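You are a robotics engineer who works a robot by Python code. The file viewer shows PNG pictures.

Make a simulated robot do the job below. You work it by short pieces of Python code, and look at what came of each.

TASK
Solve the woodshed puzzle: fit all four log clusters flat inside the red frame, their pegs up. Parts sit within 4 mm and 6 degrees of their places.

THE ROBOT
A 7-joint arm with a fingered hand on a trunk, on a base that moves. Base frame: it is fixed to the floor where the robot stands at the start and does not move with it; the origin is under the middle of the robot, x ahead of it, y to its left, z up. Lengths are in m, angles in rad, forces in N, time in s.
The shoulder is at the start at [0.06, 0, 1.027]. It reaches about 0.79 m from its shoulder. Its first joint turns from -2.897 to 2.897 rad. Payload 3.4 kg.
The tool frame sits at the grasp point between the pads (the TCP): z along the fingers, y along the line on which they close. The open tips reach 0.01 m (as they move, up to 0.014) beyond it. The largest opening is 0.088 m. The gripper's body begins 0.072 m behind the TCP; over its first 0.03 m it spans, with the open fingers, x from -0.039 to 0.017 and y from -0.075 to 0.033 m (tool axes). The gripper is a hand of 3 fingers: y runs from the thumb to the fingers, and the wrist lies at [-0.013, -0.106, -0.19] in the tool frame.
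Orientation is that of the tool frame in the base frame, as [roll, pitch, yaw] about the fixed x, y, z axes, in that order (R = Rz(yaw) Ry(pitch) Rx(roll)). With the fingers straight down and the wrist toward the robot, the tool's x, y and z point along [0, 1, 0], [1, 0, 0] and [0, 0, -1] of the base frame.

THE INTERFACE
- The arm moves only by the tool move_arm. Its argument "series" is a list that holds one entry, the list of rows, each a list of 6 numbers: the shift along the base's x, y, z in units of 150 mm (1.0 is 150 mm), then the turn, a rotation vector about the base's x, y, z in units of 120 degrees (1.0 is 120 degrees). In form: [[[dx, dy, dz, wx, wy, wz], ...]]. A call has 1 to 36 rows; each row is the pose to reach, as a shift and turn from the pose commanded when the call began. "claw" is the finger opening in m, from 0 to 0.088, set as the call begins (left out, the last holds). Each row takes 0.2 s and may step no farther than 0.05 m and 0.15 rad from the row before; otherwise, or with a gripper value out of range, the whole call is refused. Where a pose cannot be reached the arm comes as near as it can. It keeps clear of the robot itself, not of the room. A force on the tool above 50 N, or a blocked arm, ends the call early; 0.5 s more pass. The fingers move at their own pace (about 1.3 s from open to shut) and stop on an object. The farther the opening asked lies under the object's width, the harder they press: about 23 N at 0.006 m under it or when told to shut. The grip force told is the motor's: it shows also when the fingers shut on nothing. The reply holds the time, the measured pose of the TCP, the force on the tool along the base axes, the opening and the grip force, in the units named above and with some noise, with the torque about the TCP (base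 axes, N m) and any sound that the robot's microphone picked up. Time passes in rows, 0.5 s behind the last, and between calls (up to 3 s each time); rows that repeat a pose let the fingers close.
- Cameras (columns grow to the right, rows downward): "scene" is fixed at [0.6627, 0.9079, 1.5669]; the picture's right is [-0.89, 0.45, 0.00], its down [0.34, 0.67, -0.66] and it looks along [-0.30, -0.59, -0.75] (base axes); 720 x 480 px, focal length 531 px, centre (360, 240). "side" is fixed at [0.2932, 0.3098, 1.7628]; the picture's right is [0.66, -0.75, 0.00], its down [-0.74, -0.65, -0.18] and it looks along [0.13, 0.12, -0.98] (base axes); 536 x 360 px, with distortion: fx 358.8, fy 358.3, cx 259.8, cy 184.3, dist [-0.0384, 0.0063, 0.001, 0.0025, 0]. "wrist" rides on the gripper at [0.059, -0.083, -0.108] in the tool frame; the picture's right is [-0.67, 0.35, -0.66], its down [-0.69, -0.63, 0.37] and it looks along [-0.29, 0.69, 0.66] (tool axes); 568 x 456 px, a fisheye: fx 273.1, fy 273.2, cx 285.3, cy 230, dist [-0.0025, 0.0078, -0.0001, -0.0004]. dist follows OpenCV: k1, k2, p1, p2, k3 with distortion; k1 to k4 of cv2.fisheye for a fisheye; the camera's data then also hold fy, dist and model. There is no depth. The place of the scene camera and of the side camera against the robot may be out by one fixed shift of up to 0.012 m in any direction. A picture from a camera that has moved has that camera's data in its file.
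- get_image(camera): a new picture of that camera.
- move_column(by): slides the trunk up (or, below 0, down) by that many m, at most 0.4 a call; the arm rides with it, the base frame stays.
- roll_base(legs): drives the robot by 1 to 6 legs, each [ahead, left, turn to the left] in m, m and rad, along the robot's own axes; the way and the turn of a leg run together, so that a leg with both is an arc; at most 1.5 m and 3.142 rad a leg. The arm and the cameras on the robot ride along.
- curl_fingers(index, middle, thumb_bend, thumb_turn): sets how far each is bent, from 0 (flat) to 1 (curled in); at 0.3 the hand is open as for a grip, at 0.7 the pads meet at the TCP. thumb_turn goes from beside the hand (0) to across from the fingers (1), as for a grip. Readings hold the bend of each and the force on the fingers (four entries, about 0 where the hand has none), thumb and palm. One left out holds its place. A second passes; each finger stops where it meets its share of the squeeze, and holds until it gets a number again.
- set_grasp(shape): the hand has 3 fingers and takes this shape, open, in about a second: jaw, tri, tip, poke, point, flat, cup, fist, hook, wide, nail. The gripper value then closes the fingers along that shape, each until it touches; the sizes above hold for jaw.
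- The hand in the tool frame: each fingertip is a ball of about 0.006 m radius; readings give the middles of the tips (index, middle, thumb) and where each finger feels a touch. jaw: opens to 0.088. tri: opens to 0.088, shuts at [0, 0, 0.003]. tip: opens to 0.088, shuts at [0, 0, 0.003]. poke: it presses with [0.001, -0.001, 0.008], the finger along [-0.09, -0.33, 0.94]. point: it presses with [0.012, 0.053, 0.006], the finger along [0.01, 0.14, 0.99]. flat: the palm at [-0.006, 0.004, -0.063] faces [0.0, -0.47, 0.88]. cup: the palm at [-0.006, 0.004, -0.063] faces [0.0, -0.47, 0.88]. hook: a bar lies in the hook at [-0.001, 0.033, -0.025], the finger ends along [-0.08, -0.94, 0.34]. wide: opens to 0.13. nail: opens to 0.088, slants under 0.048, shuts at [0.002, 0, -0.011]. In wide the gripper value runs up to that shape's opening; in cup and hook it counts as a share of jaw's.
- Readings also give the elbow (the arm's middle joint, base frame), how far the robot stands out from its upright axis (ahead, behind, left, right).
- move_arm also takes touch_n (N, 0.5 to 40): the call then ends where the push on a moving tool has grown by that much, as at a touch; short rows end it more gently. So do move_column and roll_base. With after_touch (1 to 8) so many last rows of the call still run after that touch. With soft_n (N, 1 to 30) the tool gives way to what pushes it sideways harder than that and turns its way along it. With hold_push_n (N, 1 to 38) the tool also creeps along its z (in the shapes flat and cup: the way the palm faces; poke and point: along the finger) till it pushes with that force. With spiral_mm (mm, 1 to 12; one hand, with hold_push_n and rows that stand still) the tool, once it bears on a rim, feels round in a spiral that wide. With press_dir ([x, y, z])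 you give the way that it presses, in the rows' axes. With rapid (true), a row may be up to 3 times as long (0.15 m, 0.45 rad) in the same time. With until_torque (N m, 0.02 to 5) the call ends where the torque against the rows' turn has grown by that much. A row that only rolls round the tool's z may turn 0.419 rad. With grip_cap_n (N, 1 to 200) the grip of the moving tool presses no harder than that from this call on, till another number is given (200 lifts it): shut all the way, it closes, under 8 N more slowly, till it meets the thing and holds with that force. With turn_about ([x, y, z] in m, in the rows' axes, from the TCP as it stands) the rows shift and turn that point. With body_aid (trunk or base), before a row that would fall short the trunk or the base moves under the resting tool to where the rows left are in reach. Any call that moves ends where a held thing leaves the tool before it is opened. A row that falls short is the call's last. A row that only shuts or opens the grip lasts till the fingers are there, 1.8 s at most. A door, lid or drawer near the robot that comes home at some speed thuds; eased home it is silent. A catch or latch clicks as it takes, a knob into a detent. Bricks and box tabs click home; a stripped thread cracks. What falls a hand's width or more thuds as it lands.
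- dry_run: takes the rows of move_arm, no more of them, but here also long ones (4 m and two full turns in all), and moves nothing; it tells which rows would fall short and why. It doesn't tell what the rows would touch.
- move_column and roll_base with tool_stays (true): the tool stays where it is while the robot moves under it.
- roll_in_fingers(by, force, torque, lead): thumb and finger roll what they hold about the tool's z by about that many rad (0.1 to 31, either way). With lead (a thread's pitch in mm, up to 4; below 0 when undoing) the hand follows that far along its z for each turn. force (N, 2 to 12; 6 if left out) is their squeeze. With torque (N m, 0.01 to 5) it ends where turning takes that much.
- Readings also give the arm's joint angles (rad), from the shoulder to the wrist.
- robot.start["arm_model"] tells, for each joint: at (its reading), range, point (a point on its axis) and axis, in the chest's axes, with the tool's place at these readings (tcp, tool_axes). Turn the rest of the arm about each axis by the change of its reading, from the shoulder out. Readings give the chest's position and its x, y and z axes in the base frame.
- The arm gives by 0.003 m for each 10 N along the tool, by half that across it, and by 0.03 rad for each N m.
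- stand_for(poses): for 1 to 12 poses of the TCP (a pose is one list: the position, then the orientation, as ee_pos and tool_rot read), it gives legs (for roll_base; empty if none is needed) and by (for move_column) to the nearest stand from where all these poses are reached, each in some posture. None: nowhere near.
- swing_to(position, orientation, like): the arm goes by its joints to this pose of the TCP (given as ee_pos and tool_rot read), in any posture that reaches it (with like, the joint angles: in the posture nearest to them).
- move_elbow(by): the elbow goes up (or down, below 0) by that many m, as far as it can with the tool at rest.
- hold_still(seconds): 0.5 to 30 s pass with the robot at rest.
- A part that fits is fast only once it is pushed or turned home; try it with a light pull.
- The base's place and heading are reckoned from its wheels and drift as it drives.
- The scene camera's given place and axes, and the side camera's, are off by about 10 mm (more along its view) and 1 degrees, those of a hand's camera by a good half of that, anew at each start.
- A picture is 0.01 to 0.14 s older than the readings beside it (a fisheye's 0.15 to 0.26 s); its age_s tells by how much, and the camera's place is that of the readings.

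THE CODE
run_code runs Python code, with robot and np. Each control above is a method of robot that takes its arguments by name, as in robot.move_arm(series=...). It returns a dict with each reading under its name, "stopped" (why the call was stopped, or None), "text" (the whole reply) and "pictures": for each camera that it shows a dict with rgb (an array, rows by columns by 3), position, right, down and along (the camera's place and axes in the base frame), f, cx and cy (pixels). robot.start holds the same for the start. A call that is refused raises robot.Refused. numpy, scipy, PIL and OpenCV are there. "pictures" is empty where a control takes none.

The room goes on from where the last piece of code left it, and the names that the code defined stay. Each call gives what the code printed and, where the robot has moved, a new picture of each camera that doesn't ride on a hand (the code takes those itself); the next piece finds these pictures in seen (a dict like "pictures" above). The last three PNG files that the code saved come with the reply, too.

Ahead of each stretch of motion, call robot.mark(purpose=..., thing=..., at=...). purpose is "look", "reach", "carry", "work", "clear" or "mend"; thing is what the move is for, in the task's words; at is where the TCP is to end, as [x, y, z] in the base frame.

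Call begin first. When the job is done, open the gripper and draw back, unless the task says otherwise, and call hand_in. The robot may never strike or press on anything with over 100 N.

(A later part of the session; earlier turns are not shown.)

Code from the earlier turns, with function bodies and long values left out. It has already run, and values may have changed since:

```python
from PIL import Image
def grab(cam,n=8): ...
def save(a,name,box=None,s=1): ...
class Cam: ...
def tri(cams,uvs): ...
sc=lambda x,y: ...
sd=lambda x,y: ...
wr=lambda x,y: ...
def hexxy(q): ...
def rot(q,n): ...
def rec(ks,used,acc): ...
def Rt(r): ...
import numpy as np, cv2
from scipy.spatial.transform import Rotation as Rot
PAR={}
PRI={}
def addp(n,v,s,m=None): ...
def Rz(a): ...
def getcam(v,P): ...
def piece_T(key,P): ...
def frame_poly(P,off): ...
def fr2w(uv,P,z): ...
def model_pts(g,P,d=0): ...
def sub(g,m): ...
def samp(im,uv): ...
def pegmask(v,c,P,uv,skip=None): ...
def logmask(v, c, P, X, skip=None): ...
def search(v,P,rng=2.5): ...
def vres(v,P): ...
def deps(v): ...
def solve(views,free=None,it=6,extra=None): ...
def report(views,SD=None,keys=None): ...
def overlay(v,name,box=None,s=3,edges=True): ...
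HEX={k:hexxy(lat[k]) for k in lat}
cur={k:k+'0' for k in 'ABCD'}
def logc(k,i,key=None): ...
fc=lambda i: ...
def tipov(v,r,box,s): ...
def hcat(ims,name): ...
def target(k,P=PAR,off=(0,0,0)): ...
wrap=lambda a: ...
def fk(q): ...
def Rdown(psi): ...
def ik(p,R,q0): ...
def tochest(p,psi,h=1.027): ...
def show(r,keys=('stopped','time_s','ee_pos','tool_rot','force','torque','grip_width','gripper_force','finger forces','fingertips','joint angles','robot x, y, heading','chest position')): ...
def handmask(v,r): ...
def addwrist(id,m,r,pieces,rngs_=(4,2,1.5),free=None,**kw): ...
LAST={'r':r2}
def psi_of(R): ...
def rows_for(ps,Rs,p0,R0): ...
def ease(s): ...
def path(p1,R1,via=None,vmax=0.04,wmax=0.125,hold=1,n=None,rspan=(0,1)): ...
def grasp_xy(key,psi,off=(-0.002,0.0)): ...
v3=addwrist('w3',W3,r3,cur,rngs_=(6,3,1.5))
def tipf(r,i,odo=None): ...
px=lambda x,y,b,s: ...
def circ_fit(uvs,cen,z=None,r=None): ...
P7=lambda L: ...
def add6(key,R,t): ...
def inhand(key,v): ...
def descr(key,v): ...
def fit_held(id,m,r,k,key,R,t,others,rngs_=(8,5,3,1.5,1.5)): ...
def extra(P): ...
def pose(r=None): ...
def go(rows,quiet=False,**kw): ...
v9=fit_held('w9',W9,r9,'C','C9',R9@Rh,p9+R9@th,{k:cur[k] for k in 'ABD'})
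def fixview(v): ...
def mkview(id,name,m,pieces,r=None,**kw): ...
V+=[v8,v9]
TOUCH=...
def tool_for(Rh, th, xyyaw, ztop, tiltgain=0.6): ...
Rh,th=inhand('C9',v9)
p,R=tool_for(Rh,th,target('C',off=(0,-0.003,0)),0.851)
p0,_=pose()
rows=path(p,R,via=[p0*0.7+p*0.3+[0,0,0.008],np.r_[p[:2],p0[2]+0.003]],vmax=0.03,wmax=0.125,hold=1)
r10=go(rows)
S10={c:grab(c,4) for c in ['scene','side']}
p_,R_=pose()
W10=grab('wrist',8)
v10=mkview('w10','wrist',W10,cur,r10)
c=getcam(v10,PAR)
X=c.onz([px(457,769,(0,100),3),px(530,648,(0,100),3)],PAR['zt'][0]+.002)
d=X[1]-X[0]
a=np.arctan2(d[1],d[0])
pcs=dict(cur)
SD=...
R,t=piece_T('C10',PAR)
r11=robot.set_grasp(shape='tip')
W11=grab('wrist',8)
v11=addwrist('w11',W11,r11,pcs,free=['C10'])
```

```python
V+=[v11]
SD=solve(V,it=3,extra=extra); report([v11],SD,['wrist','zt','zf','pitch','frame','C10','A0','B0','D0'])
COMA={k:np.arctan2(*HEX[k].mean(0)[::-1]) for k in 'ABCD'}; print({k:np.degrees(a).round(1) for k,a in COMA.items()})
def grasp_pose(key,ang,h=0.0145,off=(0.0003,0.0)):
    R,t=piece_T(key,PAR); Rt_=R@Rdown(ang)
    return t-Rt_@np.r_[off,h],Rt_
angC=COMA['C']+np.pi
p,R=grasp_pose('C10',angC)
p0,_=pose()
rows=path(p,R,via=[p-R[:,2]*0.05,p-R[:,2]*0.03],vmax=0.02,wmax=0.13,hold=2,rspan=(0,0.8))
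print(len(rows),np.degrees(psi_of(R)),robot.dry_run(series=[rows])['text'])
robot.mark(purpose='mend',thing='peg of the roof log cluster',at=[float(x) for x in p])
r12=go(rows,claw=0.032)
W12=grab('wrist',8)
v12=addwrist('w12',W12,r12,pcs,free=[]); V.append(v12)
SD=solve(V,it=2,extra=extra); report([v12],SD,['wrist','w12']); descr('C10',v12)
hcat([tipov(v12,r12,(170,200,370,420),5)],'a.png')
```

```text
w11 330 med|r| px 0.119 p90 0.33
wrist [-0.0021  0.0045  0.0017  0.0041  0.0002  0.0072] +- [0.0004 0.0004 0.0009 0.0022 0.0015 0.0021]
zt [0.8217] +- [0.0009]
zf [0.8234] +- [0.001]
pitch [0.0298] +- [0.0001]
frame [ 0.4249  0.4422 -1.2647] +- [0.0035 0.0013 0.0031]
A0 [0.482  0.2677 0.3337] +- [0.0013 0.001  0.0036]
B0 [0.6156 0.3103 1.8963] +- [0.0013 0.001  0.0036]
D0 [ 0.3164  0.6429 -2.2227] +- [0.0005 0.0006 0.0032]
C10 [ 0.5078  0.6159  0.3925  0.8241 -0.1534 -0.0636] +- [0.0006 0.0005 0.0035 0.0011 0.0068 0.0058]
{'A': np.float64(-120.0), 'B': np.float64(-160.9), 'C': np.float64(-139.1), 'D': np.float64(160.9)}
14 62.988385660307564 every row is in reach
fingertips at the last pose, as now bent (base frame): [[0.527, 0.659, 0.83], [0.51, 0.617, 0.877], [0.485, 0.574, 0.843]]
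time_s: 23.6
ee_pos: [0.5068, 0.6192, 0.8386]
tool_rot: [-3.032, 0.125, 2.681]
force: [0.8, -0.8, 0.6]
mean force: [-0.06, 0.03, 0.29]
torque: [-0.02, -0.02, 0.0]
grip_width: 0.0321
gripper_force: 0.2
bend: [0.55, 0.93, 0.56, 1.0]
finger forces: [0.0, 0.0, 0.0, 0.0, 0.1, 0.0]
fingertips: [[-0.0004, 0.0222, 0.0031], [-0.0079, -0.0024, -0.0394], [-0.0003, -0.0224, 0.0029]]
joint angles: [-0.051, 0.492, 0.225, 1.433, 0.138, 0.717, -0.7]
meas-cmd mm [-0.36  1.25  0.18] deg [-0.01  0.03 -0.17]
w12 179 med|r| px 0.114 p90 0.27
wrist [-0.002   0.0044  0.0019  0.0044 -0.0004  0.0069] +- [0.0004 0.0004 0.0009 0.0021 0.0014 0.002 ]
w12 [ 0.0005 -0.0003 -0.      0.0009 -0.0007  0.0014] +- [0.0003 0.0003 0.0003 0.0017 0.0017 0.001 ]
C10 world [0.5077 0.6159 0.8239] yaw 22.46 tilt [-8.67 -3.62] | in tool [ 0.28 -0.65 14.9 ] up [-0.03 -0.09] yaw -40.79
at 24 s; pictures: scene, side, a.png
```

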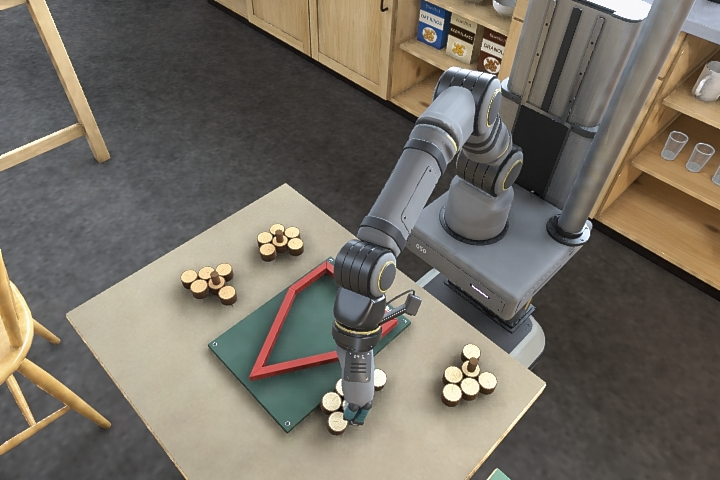

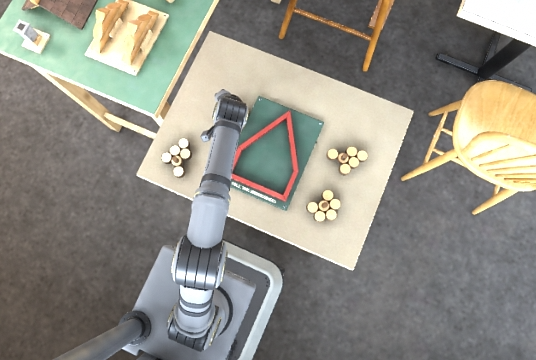

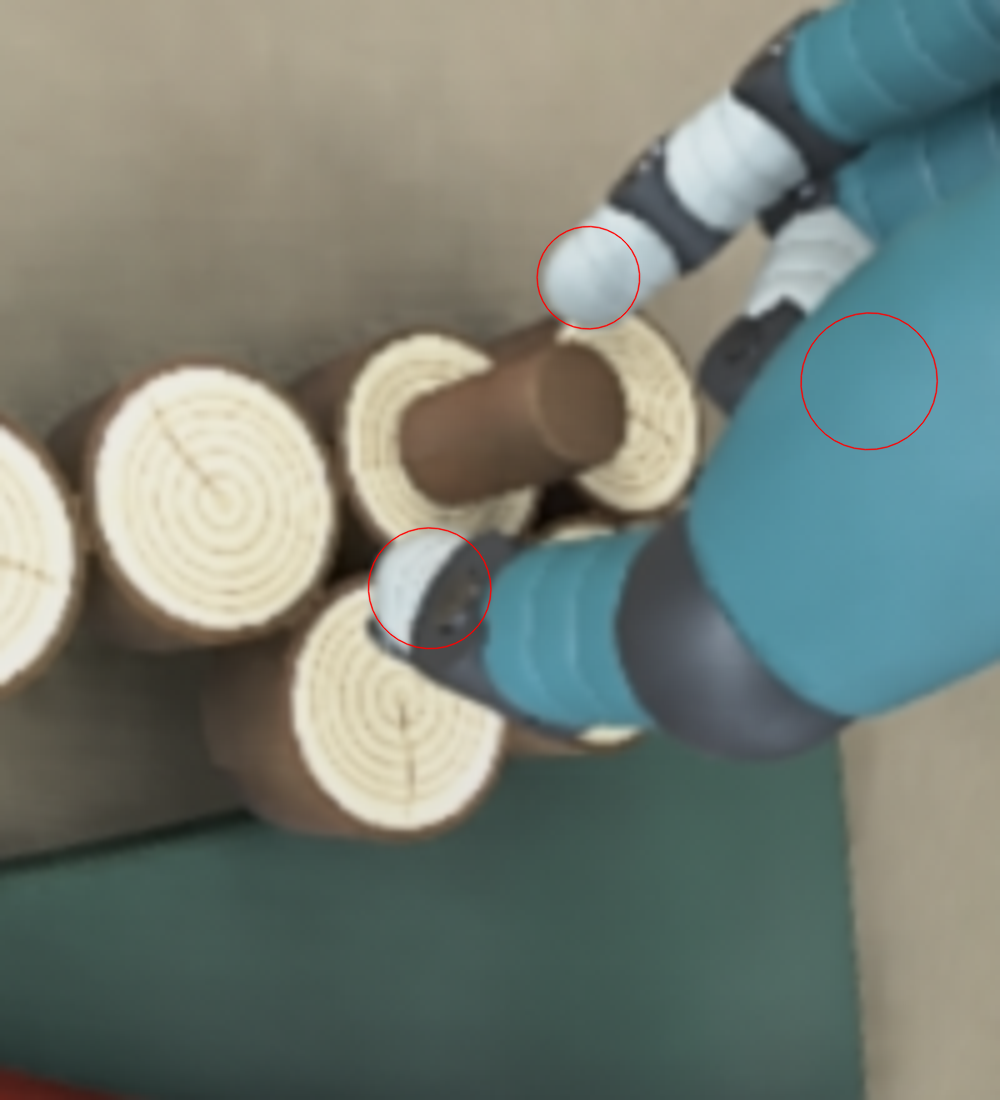

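```python
robot.mark(purpose='mend',thing='peg of the roof log cluster',at=[float(x) for x in pose()[0]])
r13=go([[0.]*6]*3,claw=0.0,grip_cap_n=8)
W13=grab('wrist',8)
R,t=piece_T('C10',PAR); oth={k:cur[k] for k in 'ABD'}
v13=fit_held('w13',W13,r13,'C','C13',R,t,oth,rngs_=(5,3,1.5))
hcat([tipov(v13,r13,(170,200,370,420),5)],'a.png')
```

```text
time_s: 25.6
ee_pos: [0.5067, 0.6192, 0.8386]
tool_rot: [-3.032, 0.125, 2.681]
force: [0.1, -0.6, 0.1]
mean force: [0.03, 0.16, 0.07]
torque: [0.0, 0.02, 0.0]
grip_width: 0.0095
gripper_force: 7.8
bend: [0.66, 0.97, 0.66, 1.0]
finger forces: [7.3, 0.1, 0.1, 0.0, 7.4, 0.1]
fingertips: [[0.0011, 0.0102, 0.0035], [-0.0065, -0.0021, -0.0452], [-0.0001, -0.0105, 0.0032]]
touch: [[0.0013, 0.0071, 0.0025], -, [0.0006, -0.0067, 0.0032]]
joint angles: [-0.051, 0.492, 0.225, 1.433, 0.138, 0.717, -0.7]
meas-cmd mm [-0.46  1.25  0.18] deg [-0.01  0.03 -0.17]
w13 191 med|r| px 0.106 p90 0.28
C13 [ 0.5073  0.6161  0.4173  0.8235 -0.1505 -0.0629] +- [0.0002 0.0001 0.0018 0.0003 0.0068 0.0061]
w13 [ 0.0006 -0.0003 -0.0002  0.0004  0.0001  0.0012] +- [0.0001 0.0001 0.0002 0.0018 0.0018 0.0006]
C13 world [0.5073 0.6161 0.8235] yaw 23.91 tilt [-8.62 -3.6 ] | in tool [ 0.72 -0.57 15.01] up [-0.04 -0.18] yaw -39.33
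at 26 s; pictures: scene, side, a.png
```

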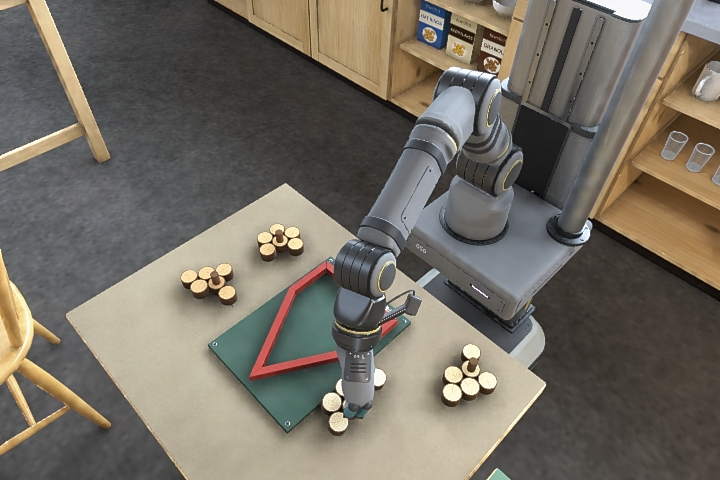

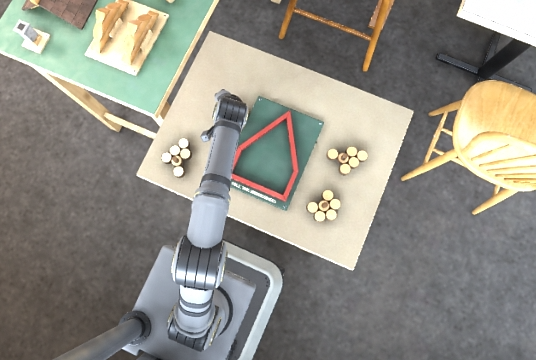

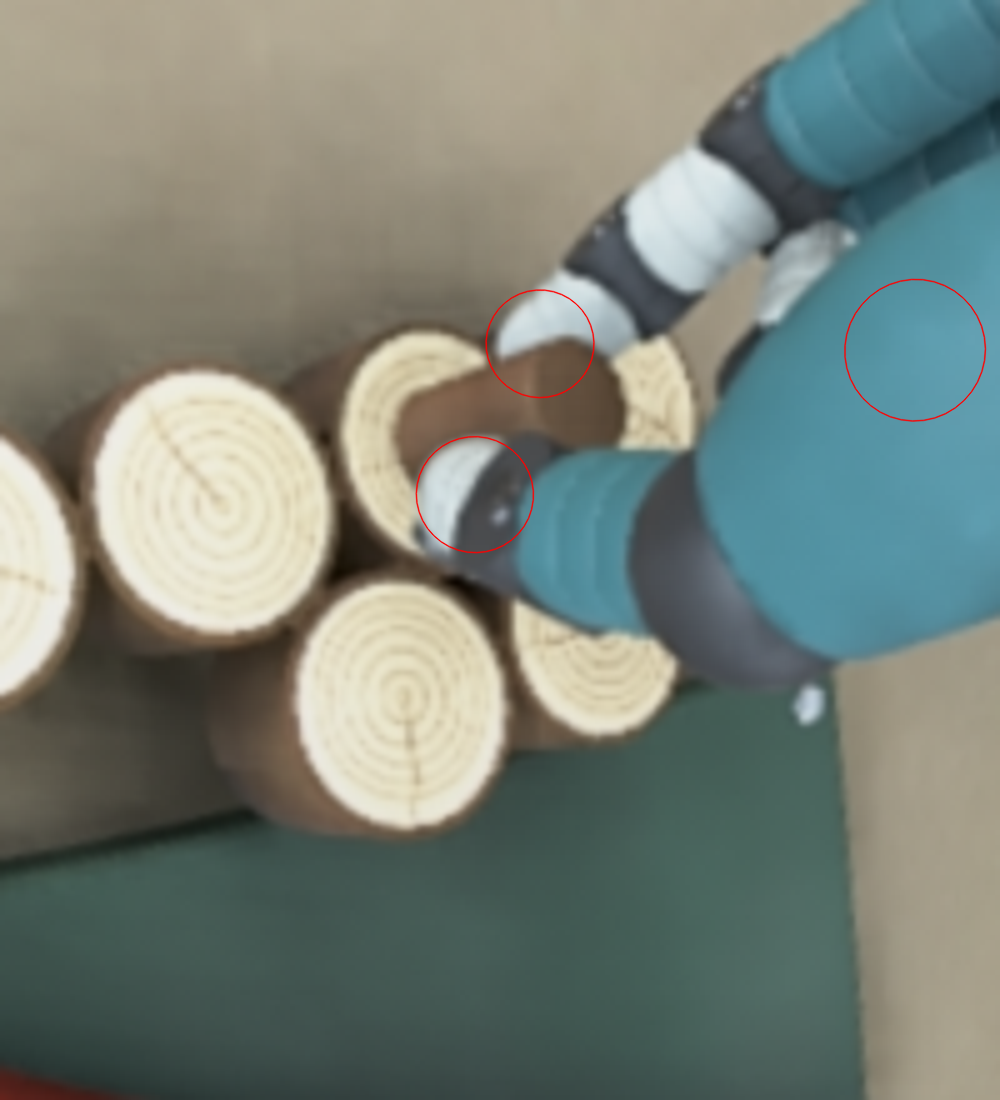

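```python
Rh,th=inhand('C13',v13); q=PAR['C13']
p,R=tool_for(Rh,th,[q[0],q[1],q[2]],0.851,0.0)
robot.mark(purpose='carry',thing='log cluster for the roof',at=[float(x) for x in p])
r14=go(path(p,R,n=6,hold=1,rspan=(0.1,1)))
W14=grab('wrist',8); p_,R_=pose()
v14=fit_held('w14',W14,r14,'C','C14',R_@Rh,p_+R_@th,oth)
overlay(v14,'a.png',(100,200,400,456),4)
```

```text
time_s: 27.1
ee_pos: [0.5089, 0.6162, 0.867]
tool_rot: [-3.14, -0.006, 2.672]
force: [-0.1, 0.1, -0.8]
torque: [0.04, 0.02, 0.01]
grip_width: 0.0094
gripper_force: 8.5
bend: [0.66, 1.0, 0.66, 1.0]
finger forces: [7.3, 0.0, 0.0, 0.1, 7.3, 0.0]
fingertips: [[0.0011, 0.0102, 0.0035], [-0.0073, -0.0032, -0.0489], [-0.0001, -0.0105, 0.0032]]
touch: [[0.0006, 0.0075, 0.0024], -, [-0.0001, -0.007, 0.0036]]
joint angles: [0.096, 0.476, 0.319, 1.414, 0.335, 0.771, -0.827]
meas-cmd mm [ 0.68 -0.1   0.99] deg [ 0.07  0.35 -0.14]
w14 213 med|r| px 0.099 p90 0.29
C14 [0.5077 0.6168 0.424  0.8491 0.0124 0.0088] +- [0.0002 0.0001 0.0018 0.0003 0.0068 0.0059]
w14 [ 0.0001  0.0009 -0.0023 -0.001  -0.003   0.0012] +- [0.0001 0.0001 0.0003 0.0018 0.0018 0.0005]
C14 world [0.5077 0.6168 0.8491] yaw 24.3 tilt [0.71 0.51] | in tool [ 0.87 -0.45 15.15] up [-0.68 -0.43] yaw -38.89
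at 27 s; pictures: scene, side, a.png
```

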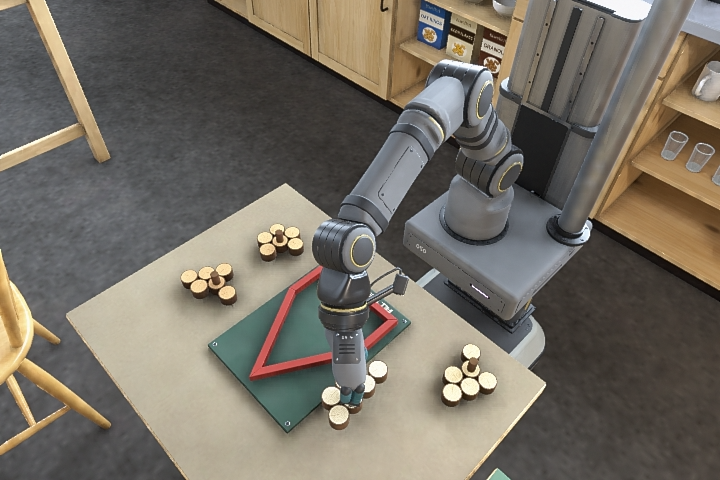

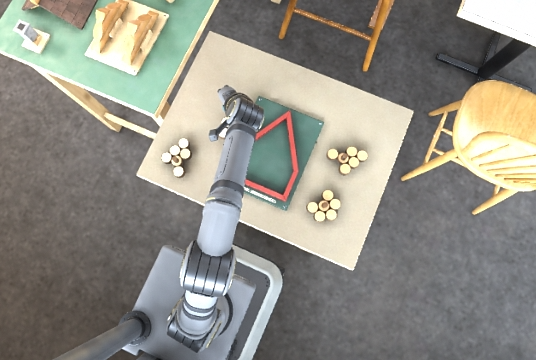

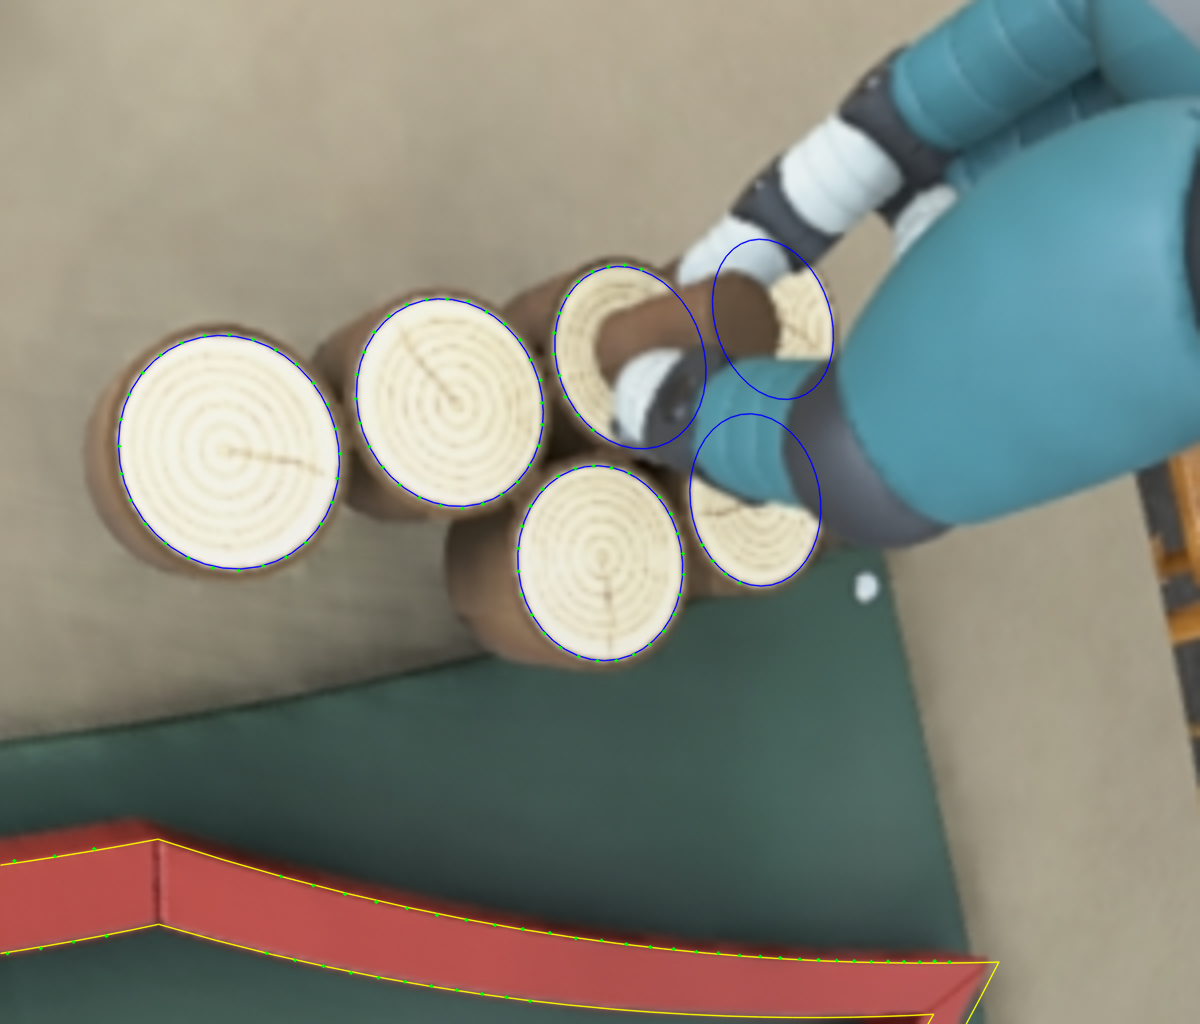

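```python
def sil(v,key,k,box,s,prof,cols):
    c=getcam(v,PAR); im=Image.fromarray(np.clip(v['rgb']*1.3,0,255).astype(np.uint8)).crop(box); im=np.array(im.resize((im.width*s,im.height*s),Image.BICUBIC))
    R,t=piece_T(key,PAR); a=np.linspace(0,2*np.pi,60)
    for h in HEX[k]:
        for (r,z),col in zip(prof,cols):
            L=np.c_[h*PAR['pitch'][0]+r*np.c_[np.cos(a),np.sin(a)],np.full(60,z)]
            for u in c.proj(L@R.T+t): cv2.circle(im,tuple(int(x) for x in (u+.5-box[:2])*s*16),14,col,-1,cv2.LINE_AA,4)
    return im
hcat([sil(v14,'C14','C',(110,255,300,380),9,[(.0147,0),(.0147,-.018),(.012,-.022)],[(0,0,255),(255,0,0),(0,160,0)])],'a.png')
save(W14['rgb']*1.3,'b.png',(110,255,300,380),9)
hcat([sil(v3,'C0','C',(155,245,295,405),8,[(.0147,0),(.0147,-.018),(.012,-.022)],[(0,0,255),(255,0,0),(0,160,0)])],'c.png')
```

```text
at 27 s; pictures: a.png, b.png, c.png
```

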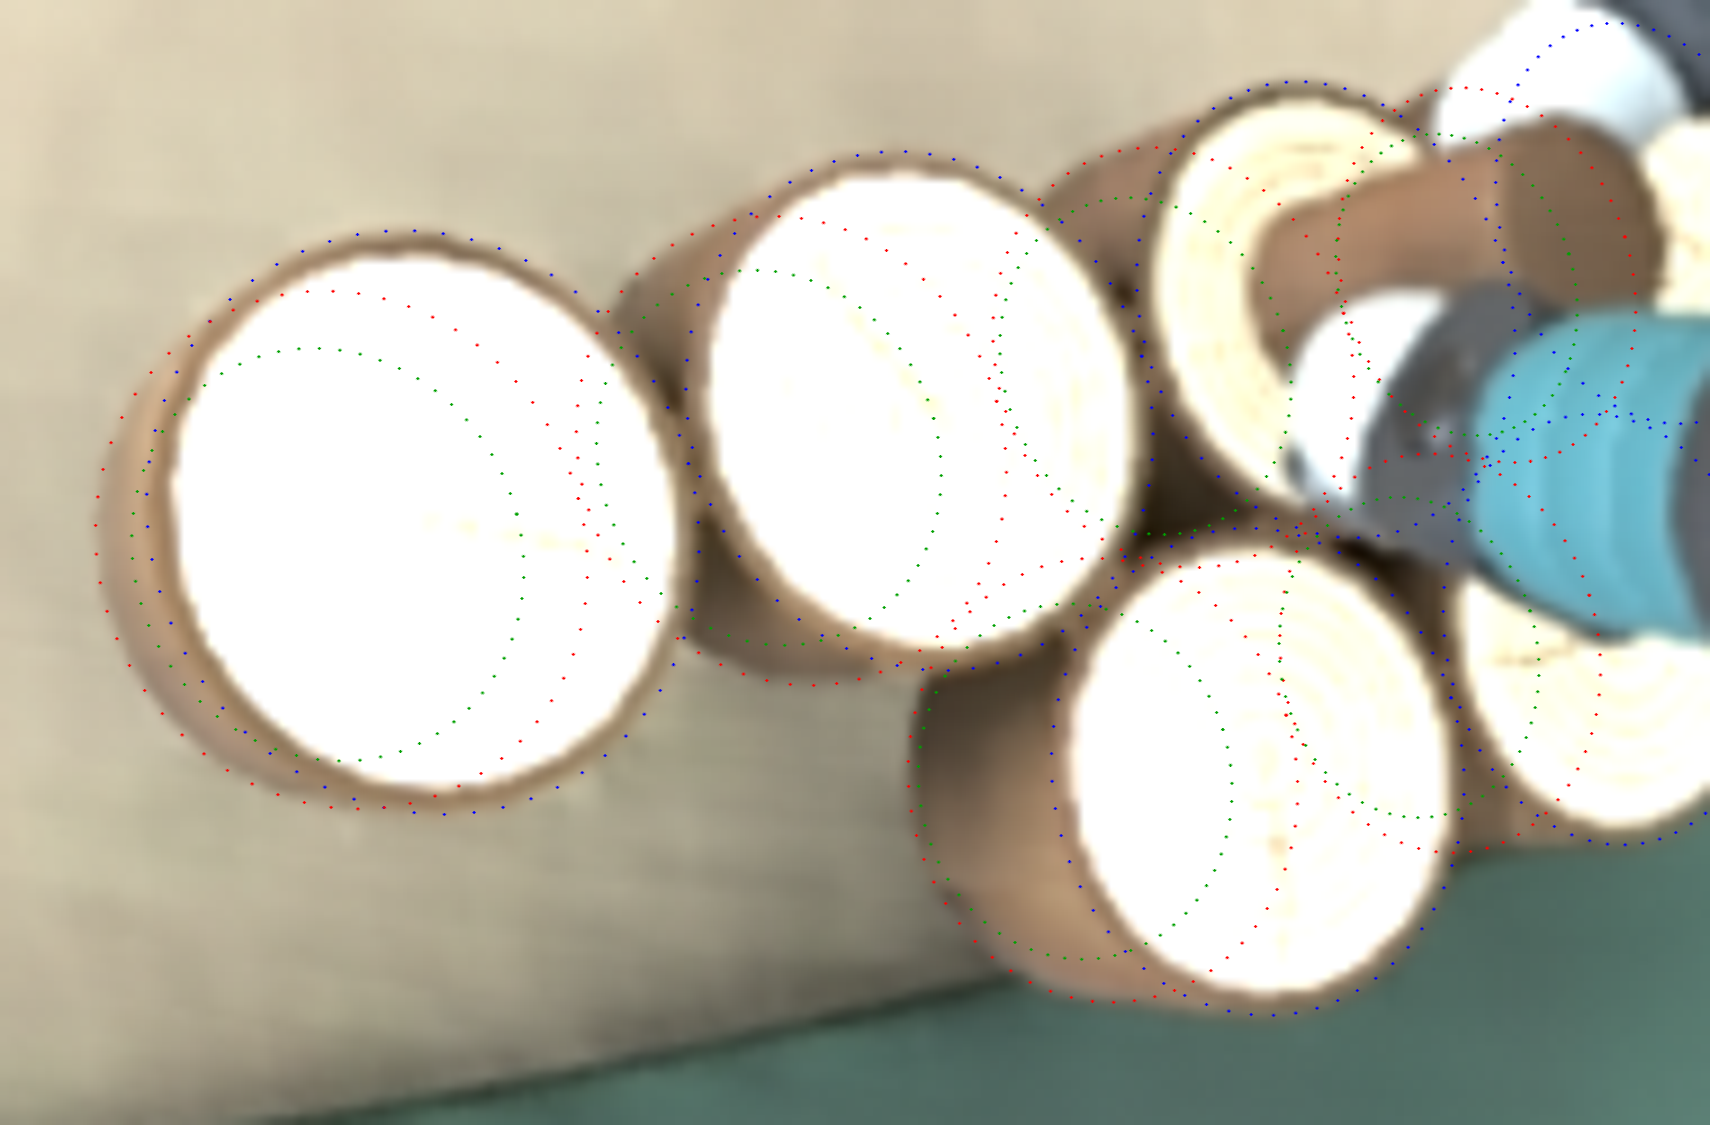

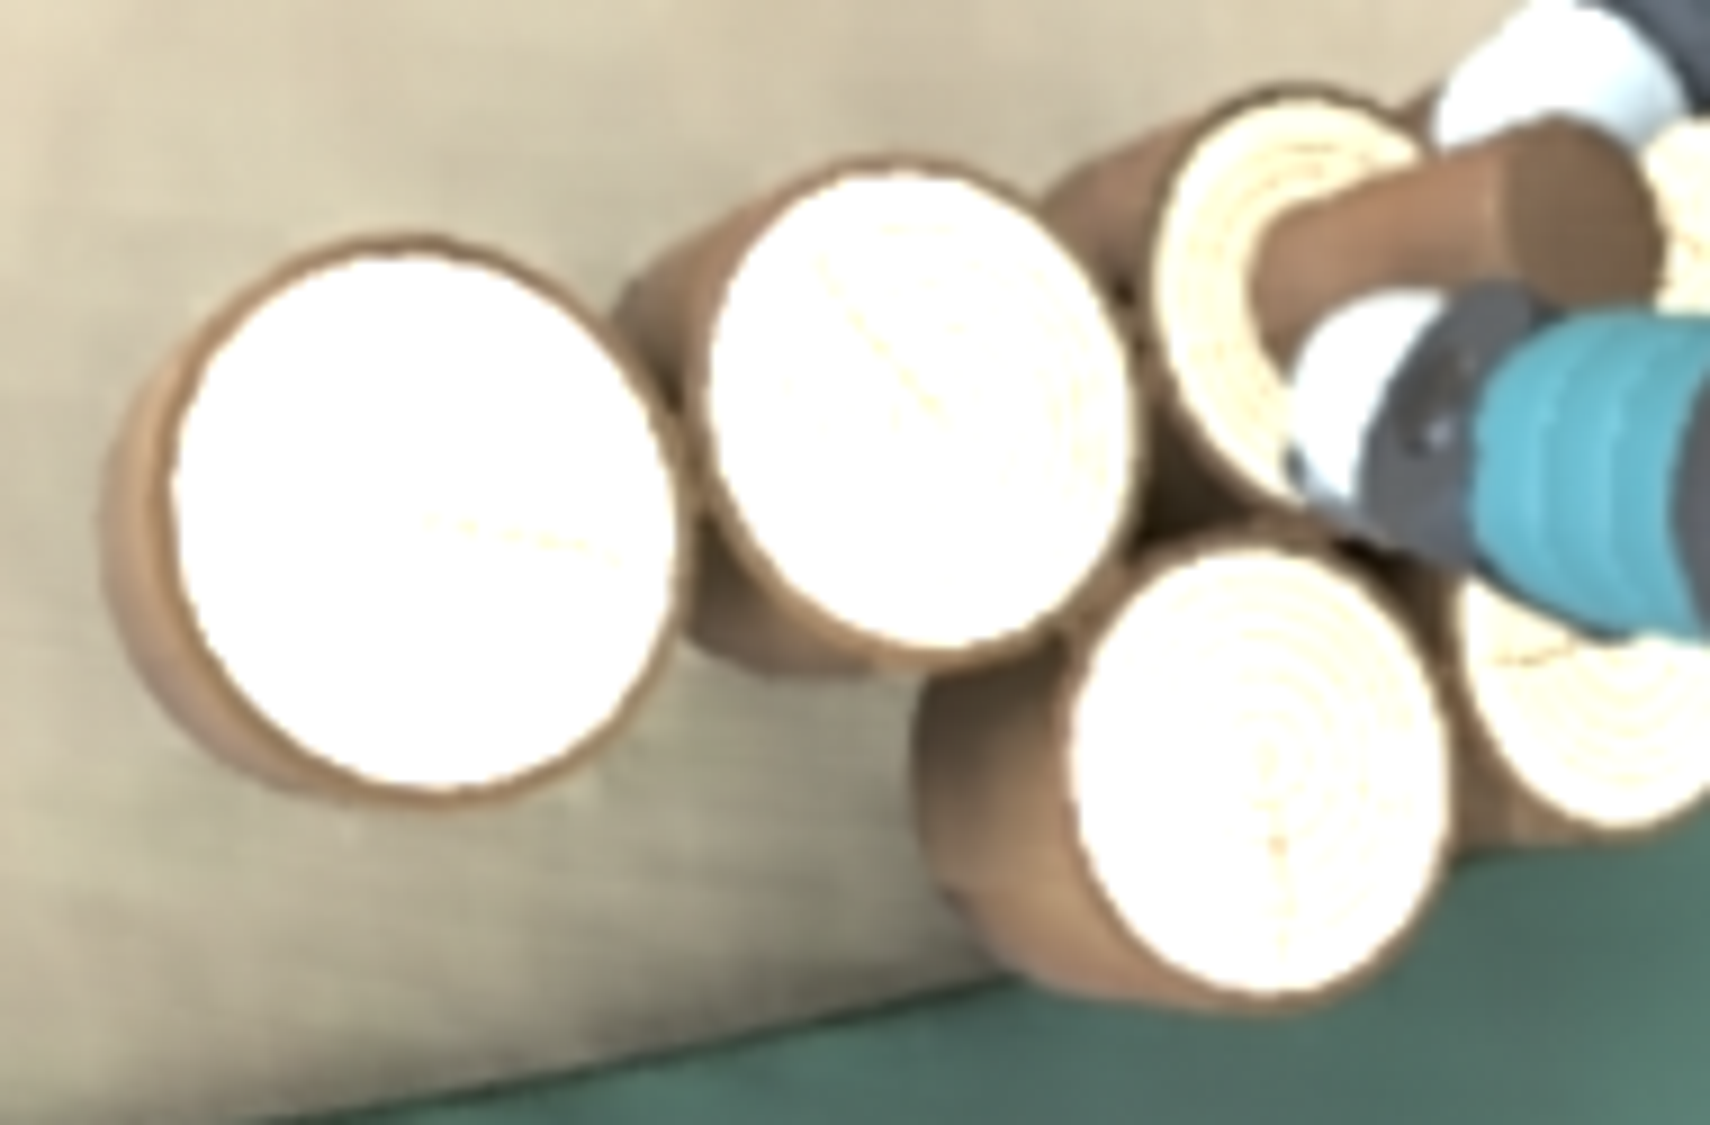

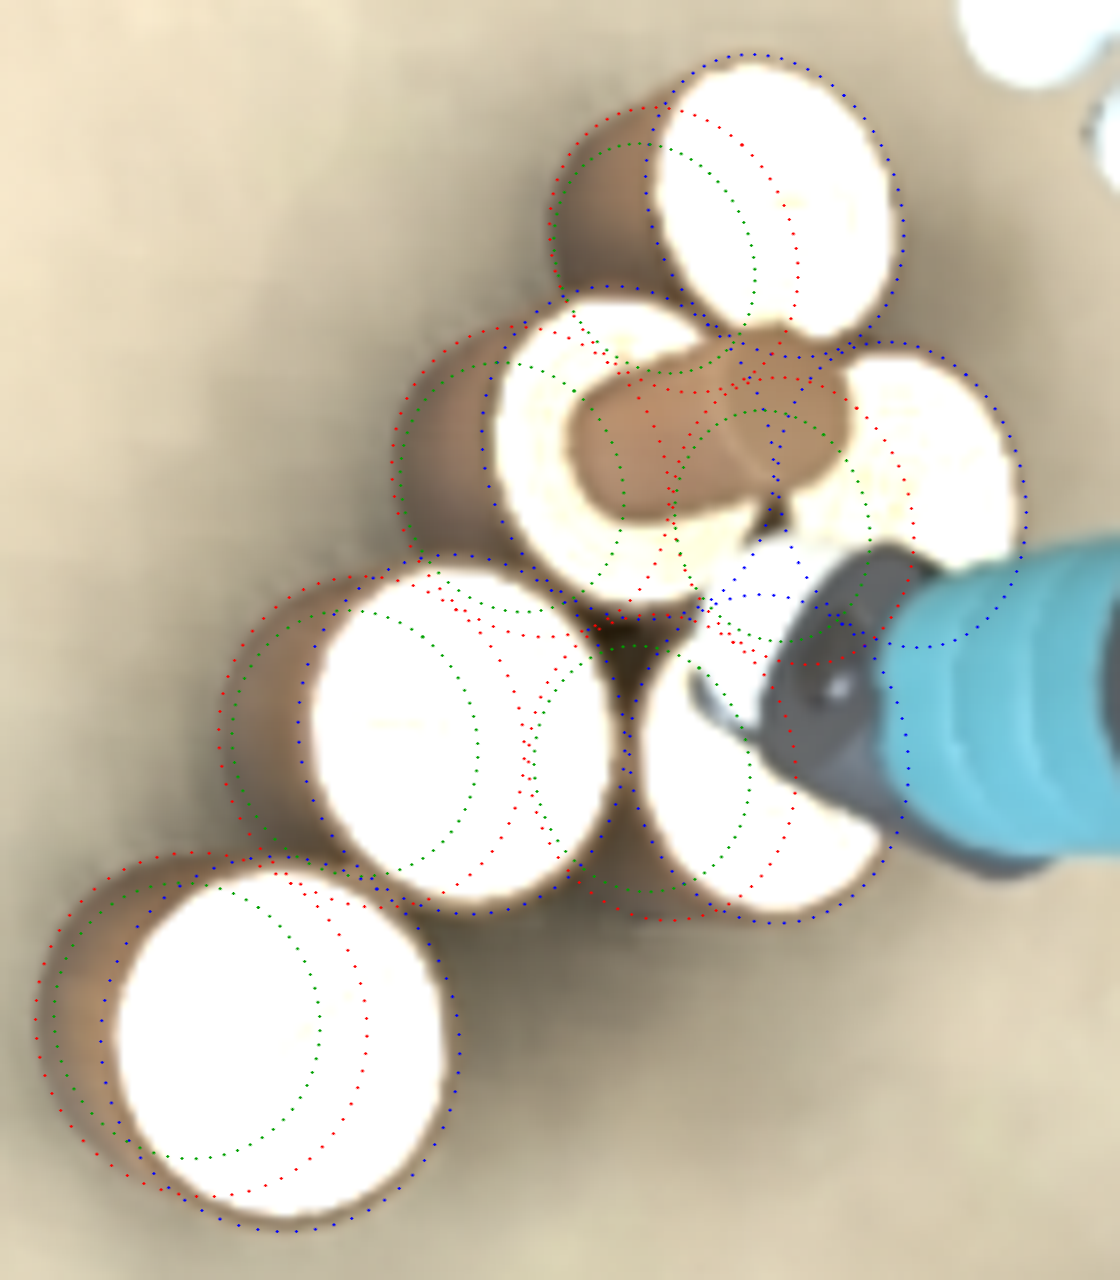

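```python
Rh,th=inhand('C14',v14)
p,R=tool_for(Rh,th,target('C',off=(0,-0.003,0)),0.852)
p0,_=pose()
rows=path(p,R,via=[(p0+p)/2+[0,0,0.010]],vmax=0.022,wmax=0.11,hold=2)
print(len(rows),np.degrees(psi_of(R)),robot.dry_run(series=[rows])['text'])
robot.mark(purpose='carry',thing='log cluster for the roof',at=[float(x) for x in p])
r15=go(rows)
W15=grab('wrist',8); p_,R_=pose()
v15=fit_held('w15',W15,r15,'C','C15',R_@Rh,p_+R_@th,oth)
def rel(key,k):
    q=PAR[key]; tg=target(k); d=Rz(-PAR['frame'][2])[:2,:2]@(q[:2]-tg[:2])
    print(key,'off target (u,v) mm',np.round(d*1000,2),'yaw deg',np.degrees(wrap(q[2]-tg[2])).round(2)); return d,wrap(q[2]-tg[2])
rel('C15','C')
overlay(v15,'a.png',(0,180,420,456),4)
```

```text
12 26.373161774546706 every row is in reach
fingertips at the last pose, as now bent (base frame): [[0.55, 0.5, 0.864], [0.543, 0.488, 0.916], [0.532, 0.49, 0.864]]
time_s: 29.6
ee_pos: [0.5419, 0.4959, 0.8675]
tool_rot: [-3.134, 0.009, 2.03]
force: [-0.3, -0.1, 0.1]
mean force: [-0.01, 0.12, -0.43]
torque: [0.0, -0.02, 0.0]
grip_width: 0.0091
gripper_force: 7.8
bend: [0.66, 1.0, 0.66, 1.0]
finger forces: [7.4, 0.0, 0.0, 0.0, 7.2, 0.1]
fingertips: [[0.0011, 0.0102, 0.0035], [-0.0073, -0.0032, -0.0489], [0.0005, -0.0105, 0.0024]]
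touch: [[0.0005, 0.007, 0.0028], -, [0.0011, -0.0073, 0.0031]]
joint angles: [0.054, 0.278, 0.049, 1.663, 0.148, 0.574, -0.269]
meas-cmd mm [0.54 2.02 0.35] deg [-0.17  0.11 -0.07]
w15 281 med|r| px 0.107 p90 0.32
C15 [ 0.5412  0.4955 -0.2163  0.8519  0.002  -0.0046] +- [0.0003 0.0001 0.002  0.0003 0.0057 0.007 ]
w15 [ 0.0002 -0.0005 -0.0006  0.0022 -0.0004  0.0005] +- [0.0002 0.0001 0.0002 0.0013 0.0015 0.0009]
C15 world [0.5412 0.4955 0.8519] yaw -12.39 tilt [ 0.11 -0.27] | in tool [ 0.8  -0.37 15.24] up [-0.44 -0.64] yaw -38.74
C15 off target (u,v) mm [-0.91 -1.99] yaw deg 0.12
at 30 s; pictures: scene, side, a.png
```

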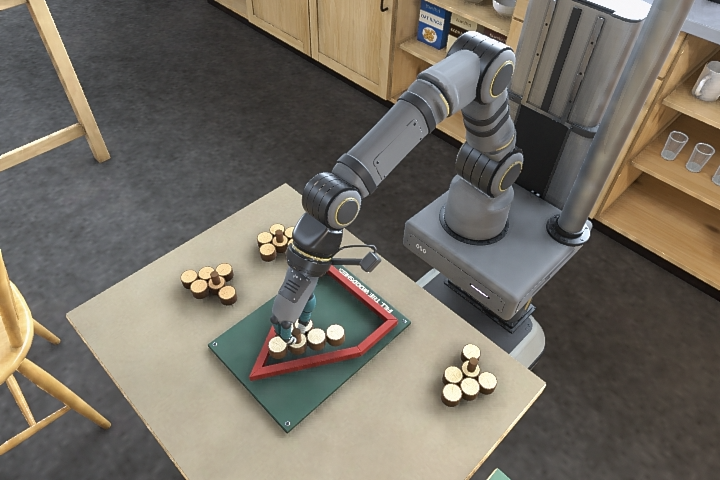

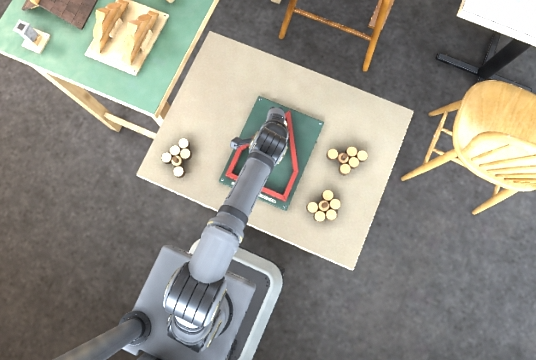

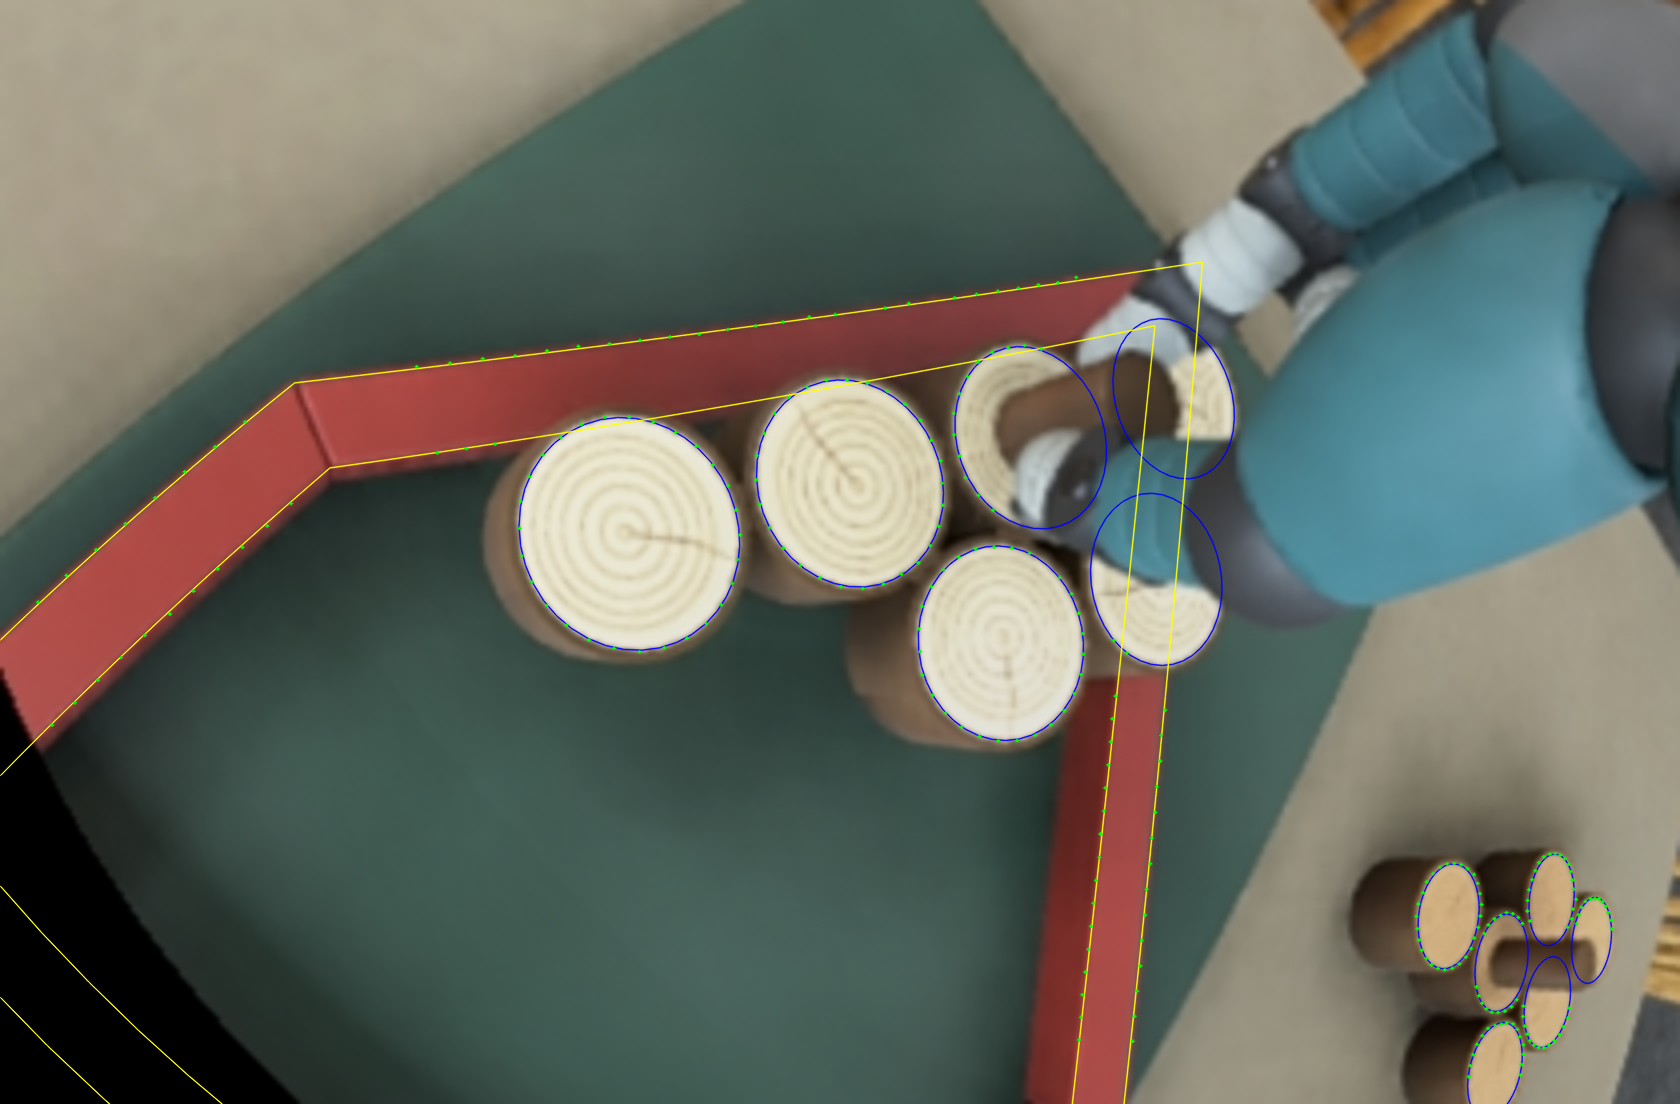

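```python
V+=[v13,v14,v15]
TOUCH+=[('C13',v13,np.array([0.0007,0.0]),0.0005),('C15',v15,np.array([0.0007,-0.0001]),0.0005)]
SD=solve(V,it=2,extra=extra); report([],SD,['wrist','zt','zf','pitch','frame','fdim']); descr('C15',v15)
def step_to(key,k,off,ztop,level=0.0):
    """commanded pose that takes the seen piece to off (u,v,yaw) from its place, with its top at ztop"""
    q=PAR[key]; tg=target(k,off=off); p0,R0=pose()
    dR=Rot.from_rotvec([-level*q[4],-level*q[5],wrap(tg[2]-q[2])]).as_matrix()
    t=np.array([q[0],q[1],q[3]]); arm=R0@np.array([0.0007,-0.0004,0.015])
    return p0+(np.array([tg[0],tg[1],ztop])-t)+arm-dR@arm,dR@R0
rel('C15','C')
p,R=step_to('C15','C',(0,-0.0022,0),0.832)
p0,_=pose()
rows=path(p,R,via=[np.r_[p[:2],p0[2]-0.003]],n=5,hold=2)
robot.mark(purpose='carry',thing='log cluster for the roof',at=[float(x) for x in p])
r16=go(rows,touch_n=3)
W16=grab('wrist',8); p_,R_=pose(); Rh,th=inhand('C15',v15)
v16=fit_held('w16',W16,r16,'C','C16',R_@Rh,p_+R_@th,oth); rel('C16','C')
overlay(v16,'a.png',(0,180,420,456),4)
```

```text
wrist [-0.0021  0.0047  0.0025  0.0039 -0.0008  0.0071] +- [0.0003 0.0003 0.0008 0.0018 0.0012 0.0017]
zt [0.8216] +- [0.0009]
zf [0.8232] +- [0.0009]
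pitch [0.0298] +- [0.0001]
fdim [0.0754 0.0158 0.016  0.0112] +- [0.0002 0.0036 0.0018 0.0001]
frame [ 0.4249  0.4425 -1.2656] +- [0.0035 0.0012 0.0025]
C15 world [0.5414 0.4957 0.8517] yaw -12.38 tilt [ 0.09 -0.25] | in tool [ 0.76 -0.1  15.65] up [-0.45 -0.63] yaw -38.71
C15 off target (u,v) mm [-0.92 -1.99] yaw deg 0.13
time_s: 31.1
ee_pos: [0.5419, 0.4948, 0.8479]
tool_rot: [-3.134, 0.009, 2.031]
force: [0.0, -0.2, 0.1]
mean force: [0.08, 0.12, -0.91]
torque: [0.0, 0.0, -0.04]
grip_width: 0.0088
gripper_force: 7.4
bend: [0.66, 1.0, 0.66, 1.0]
finger forces: [7.3, 0.0, 0.0, 0.0, 7.5, 0.1]
fingertips: [[0.0011, 0.0102, 0.0035], [-0.0073, -0.0032, -0.0489], [0.0005, -0.0105, 0.0024]]
touch: [[0.001, 0.007, 0.0029], -, [0.0008, -0.0071, 0.003]]
joint angles: [0.065, 0.297, 0.056, 1.703, 0.162, 0.515, -0.291]
meas-cmd mm [0.47 1.86 0.43] deg [-0.17  0.11  0.13]
w16 292 med|r| px 0.076 p90 0.31
C16 [ 0.5403  0.4948 -0.2439  0.832   0.0108 -0.0098] +- [0.0003 0.0001 0.002  0.0003 0.0056 0.0068]
w16 [-0.0006  0.      0.0002  0.     -0.0001 -0.0006] +- [0.0002 0.0001 0.0002 0.0011 0.0013 0.0009]
C16 world [0.5403 0.4948 0.832 ] yaw -13.97 tilt [ 0.62 -0.56] | in tool [ 1.18  0.01 15.58] up [-0.88 -1.16] yaw -40.32
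C16 off target (u,v) mm [-0.33 -3.34] yaw deg -1.46
at 31 s; pictures: scene, side, a.png
```

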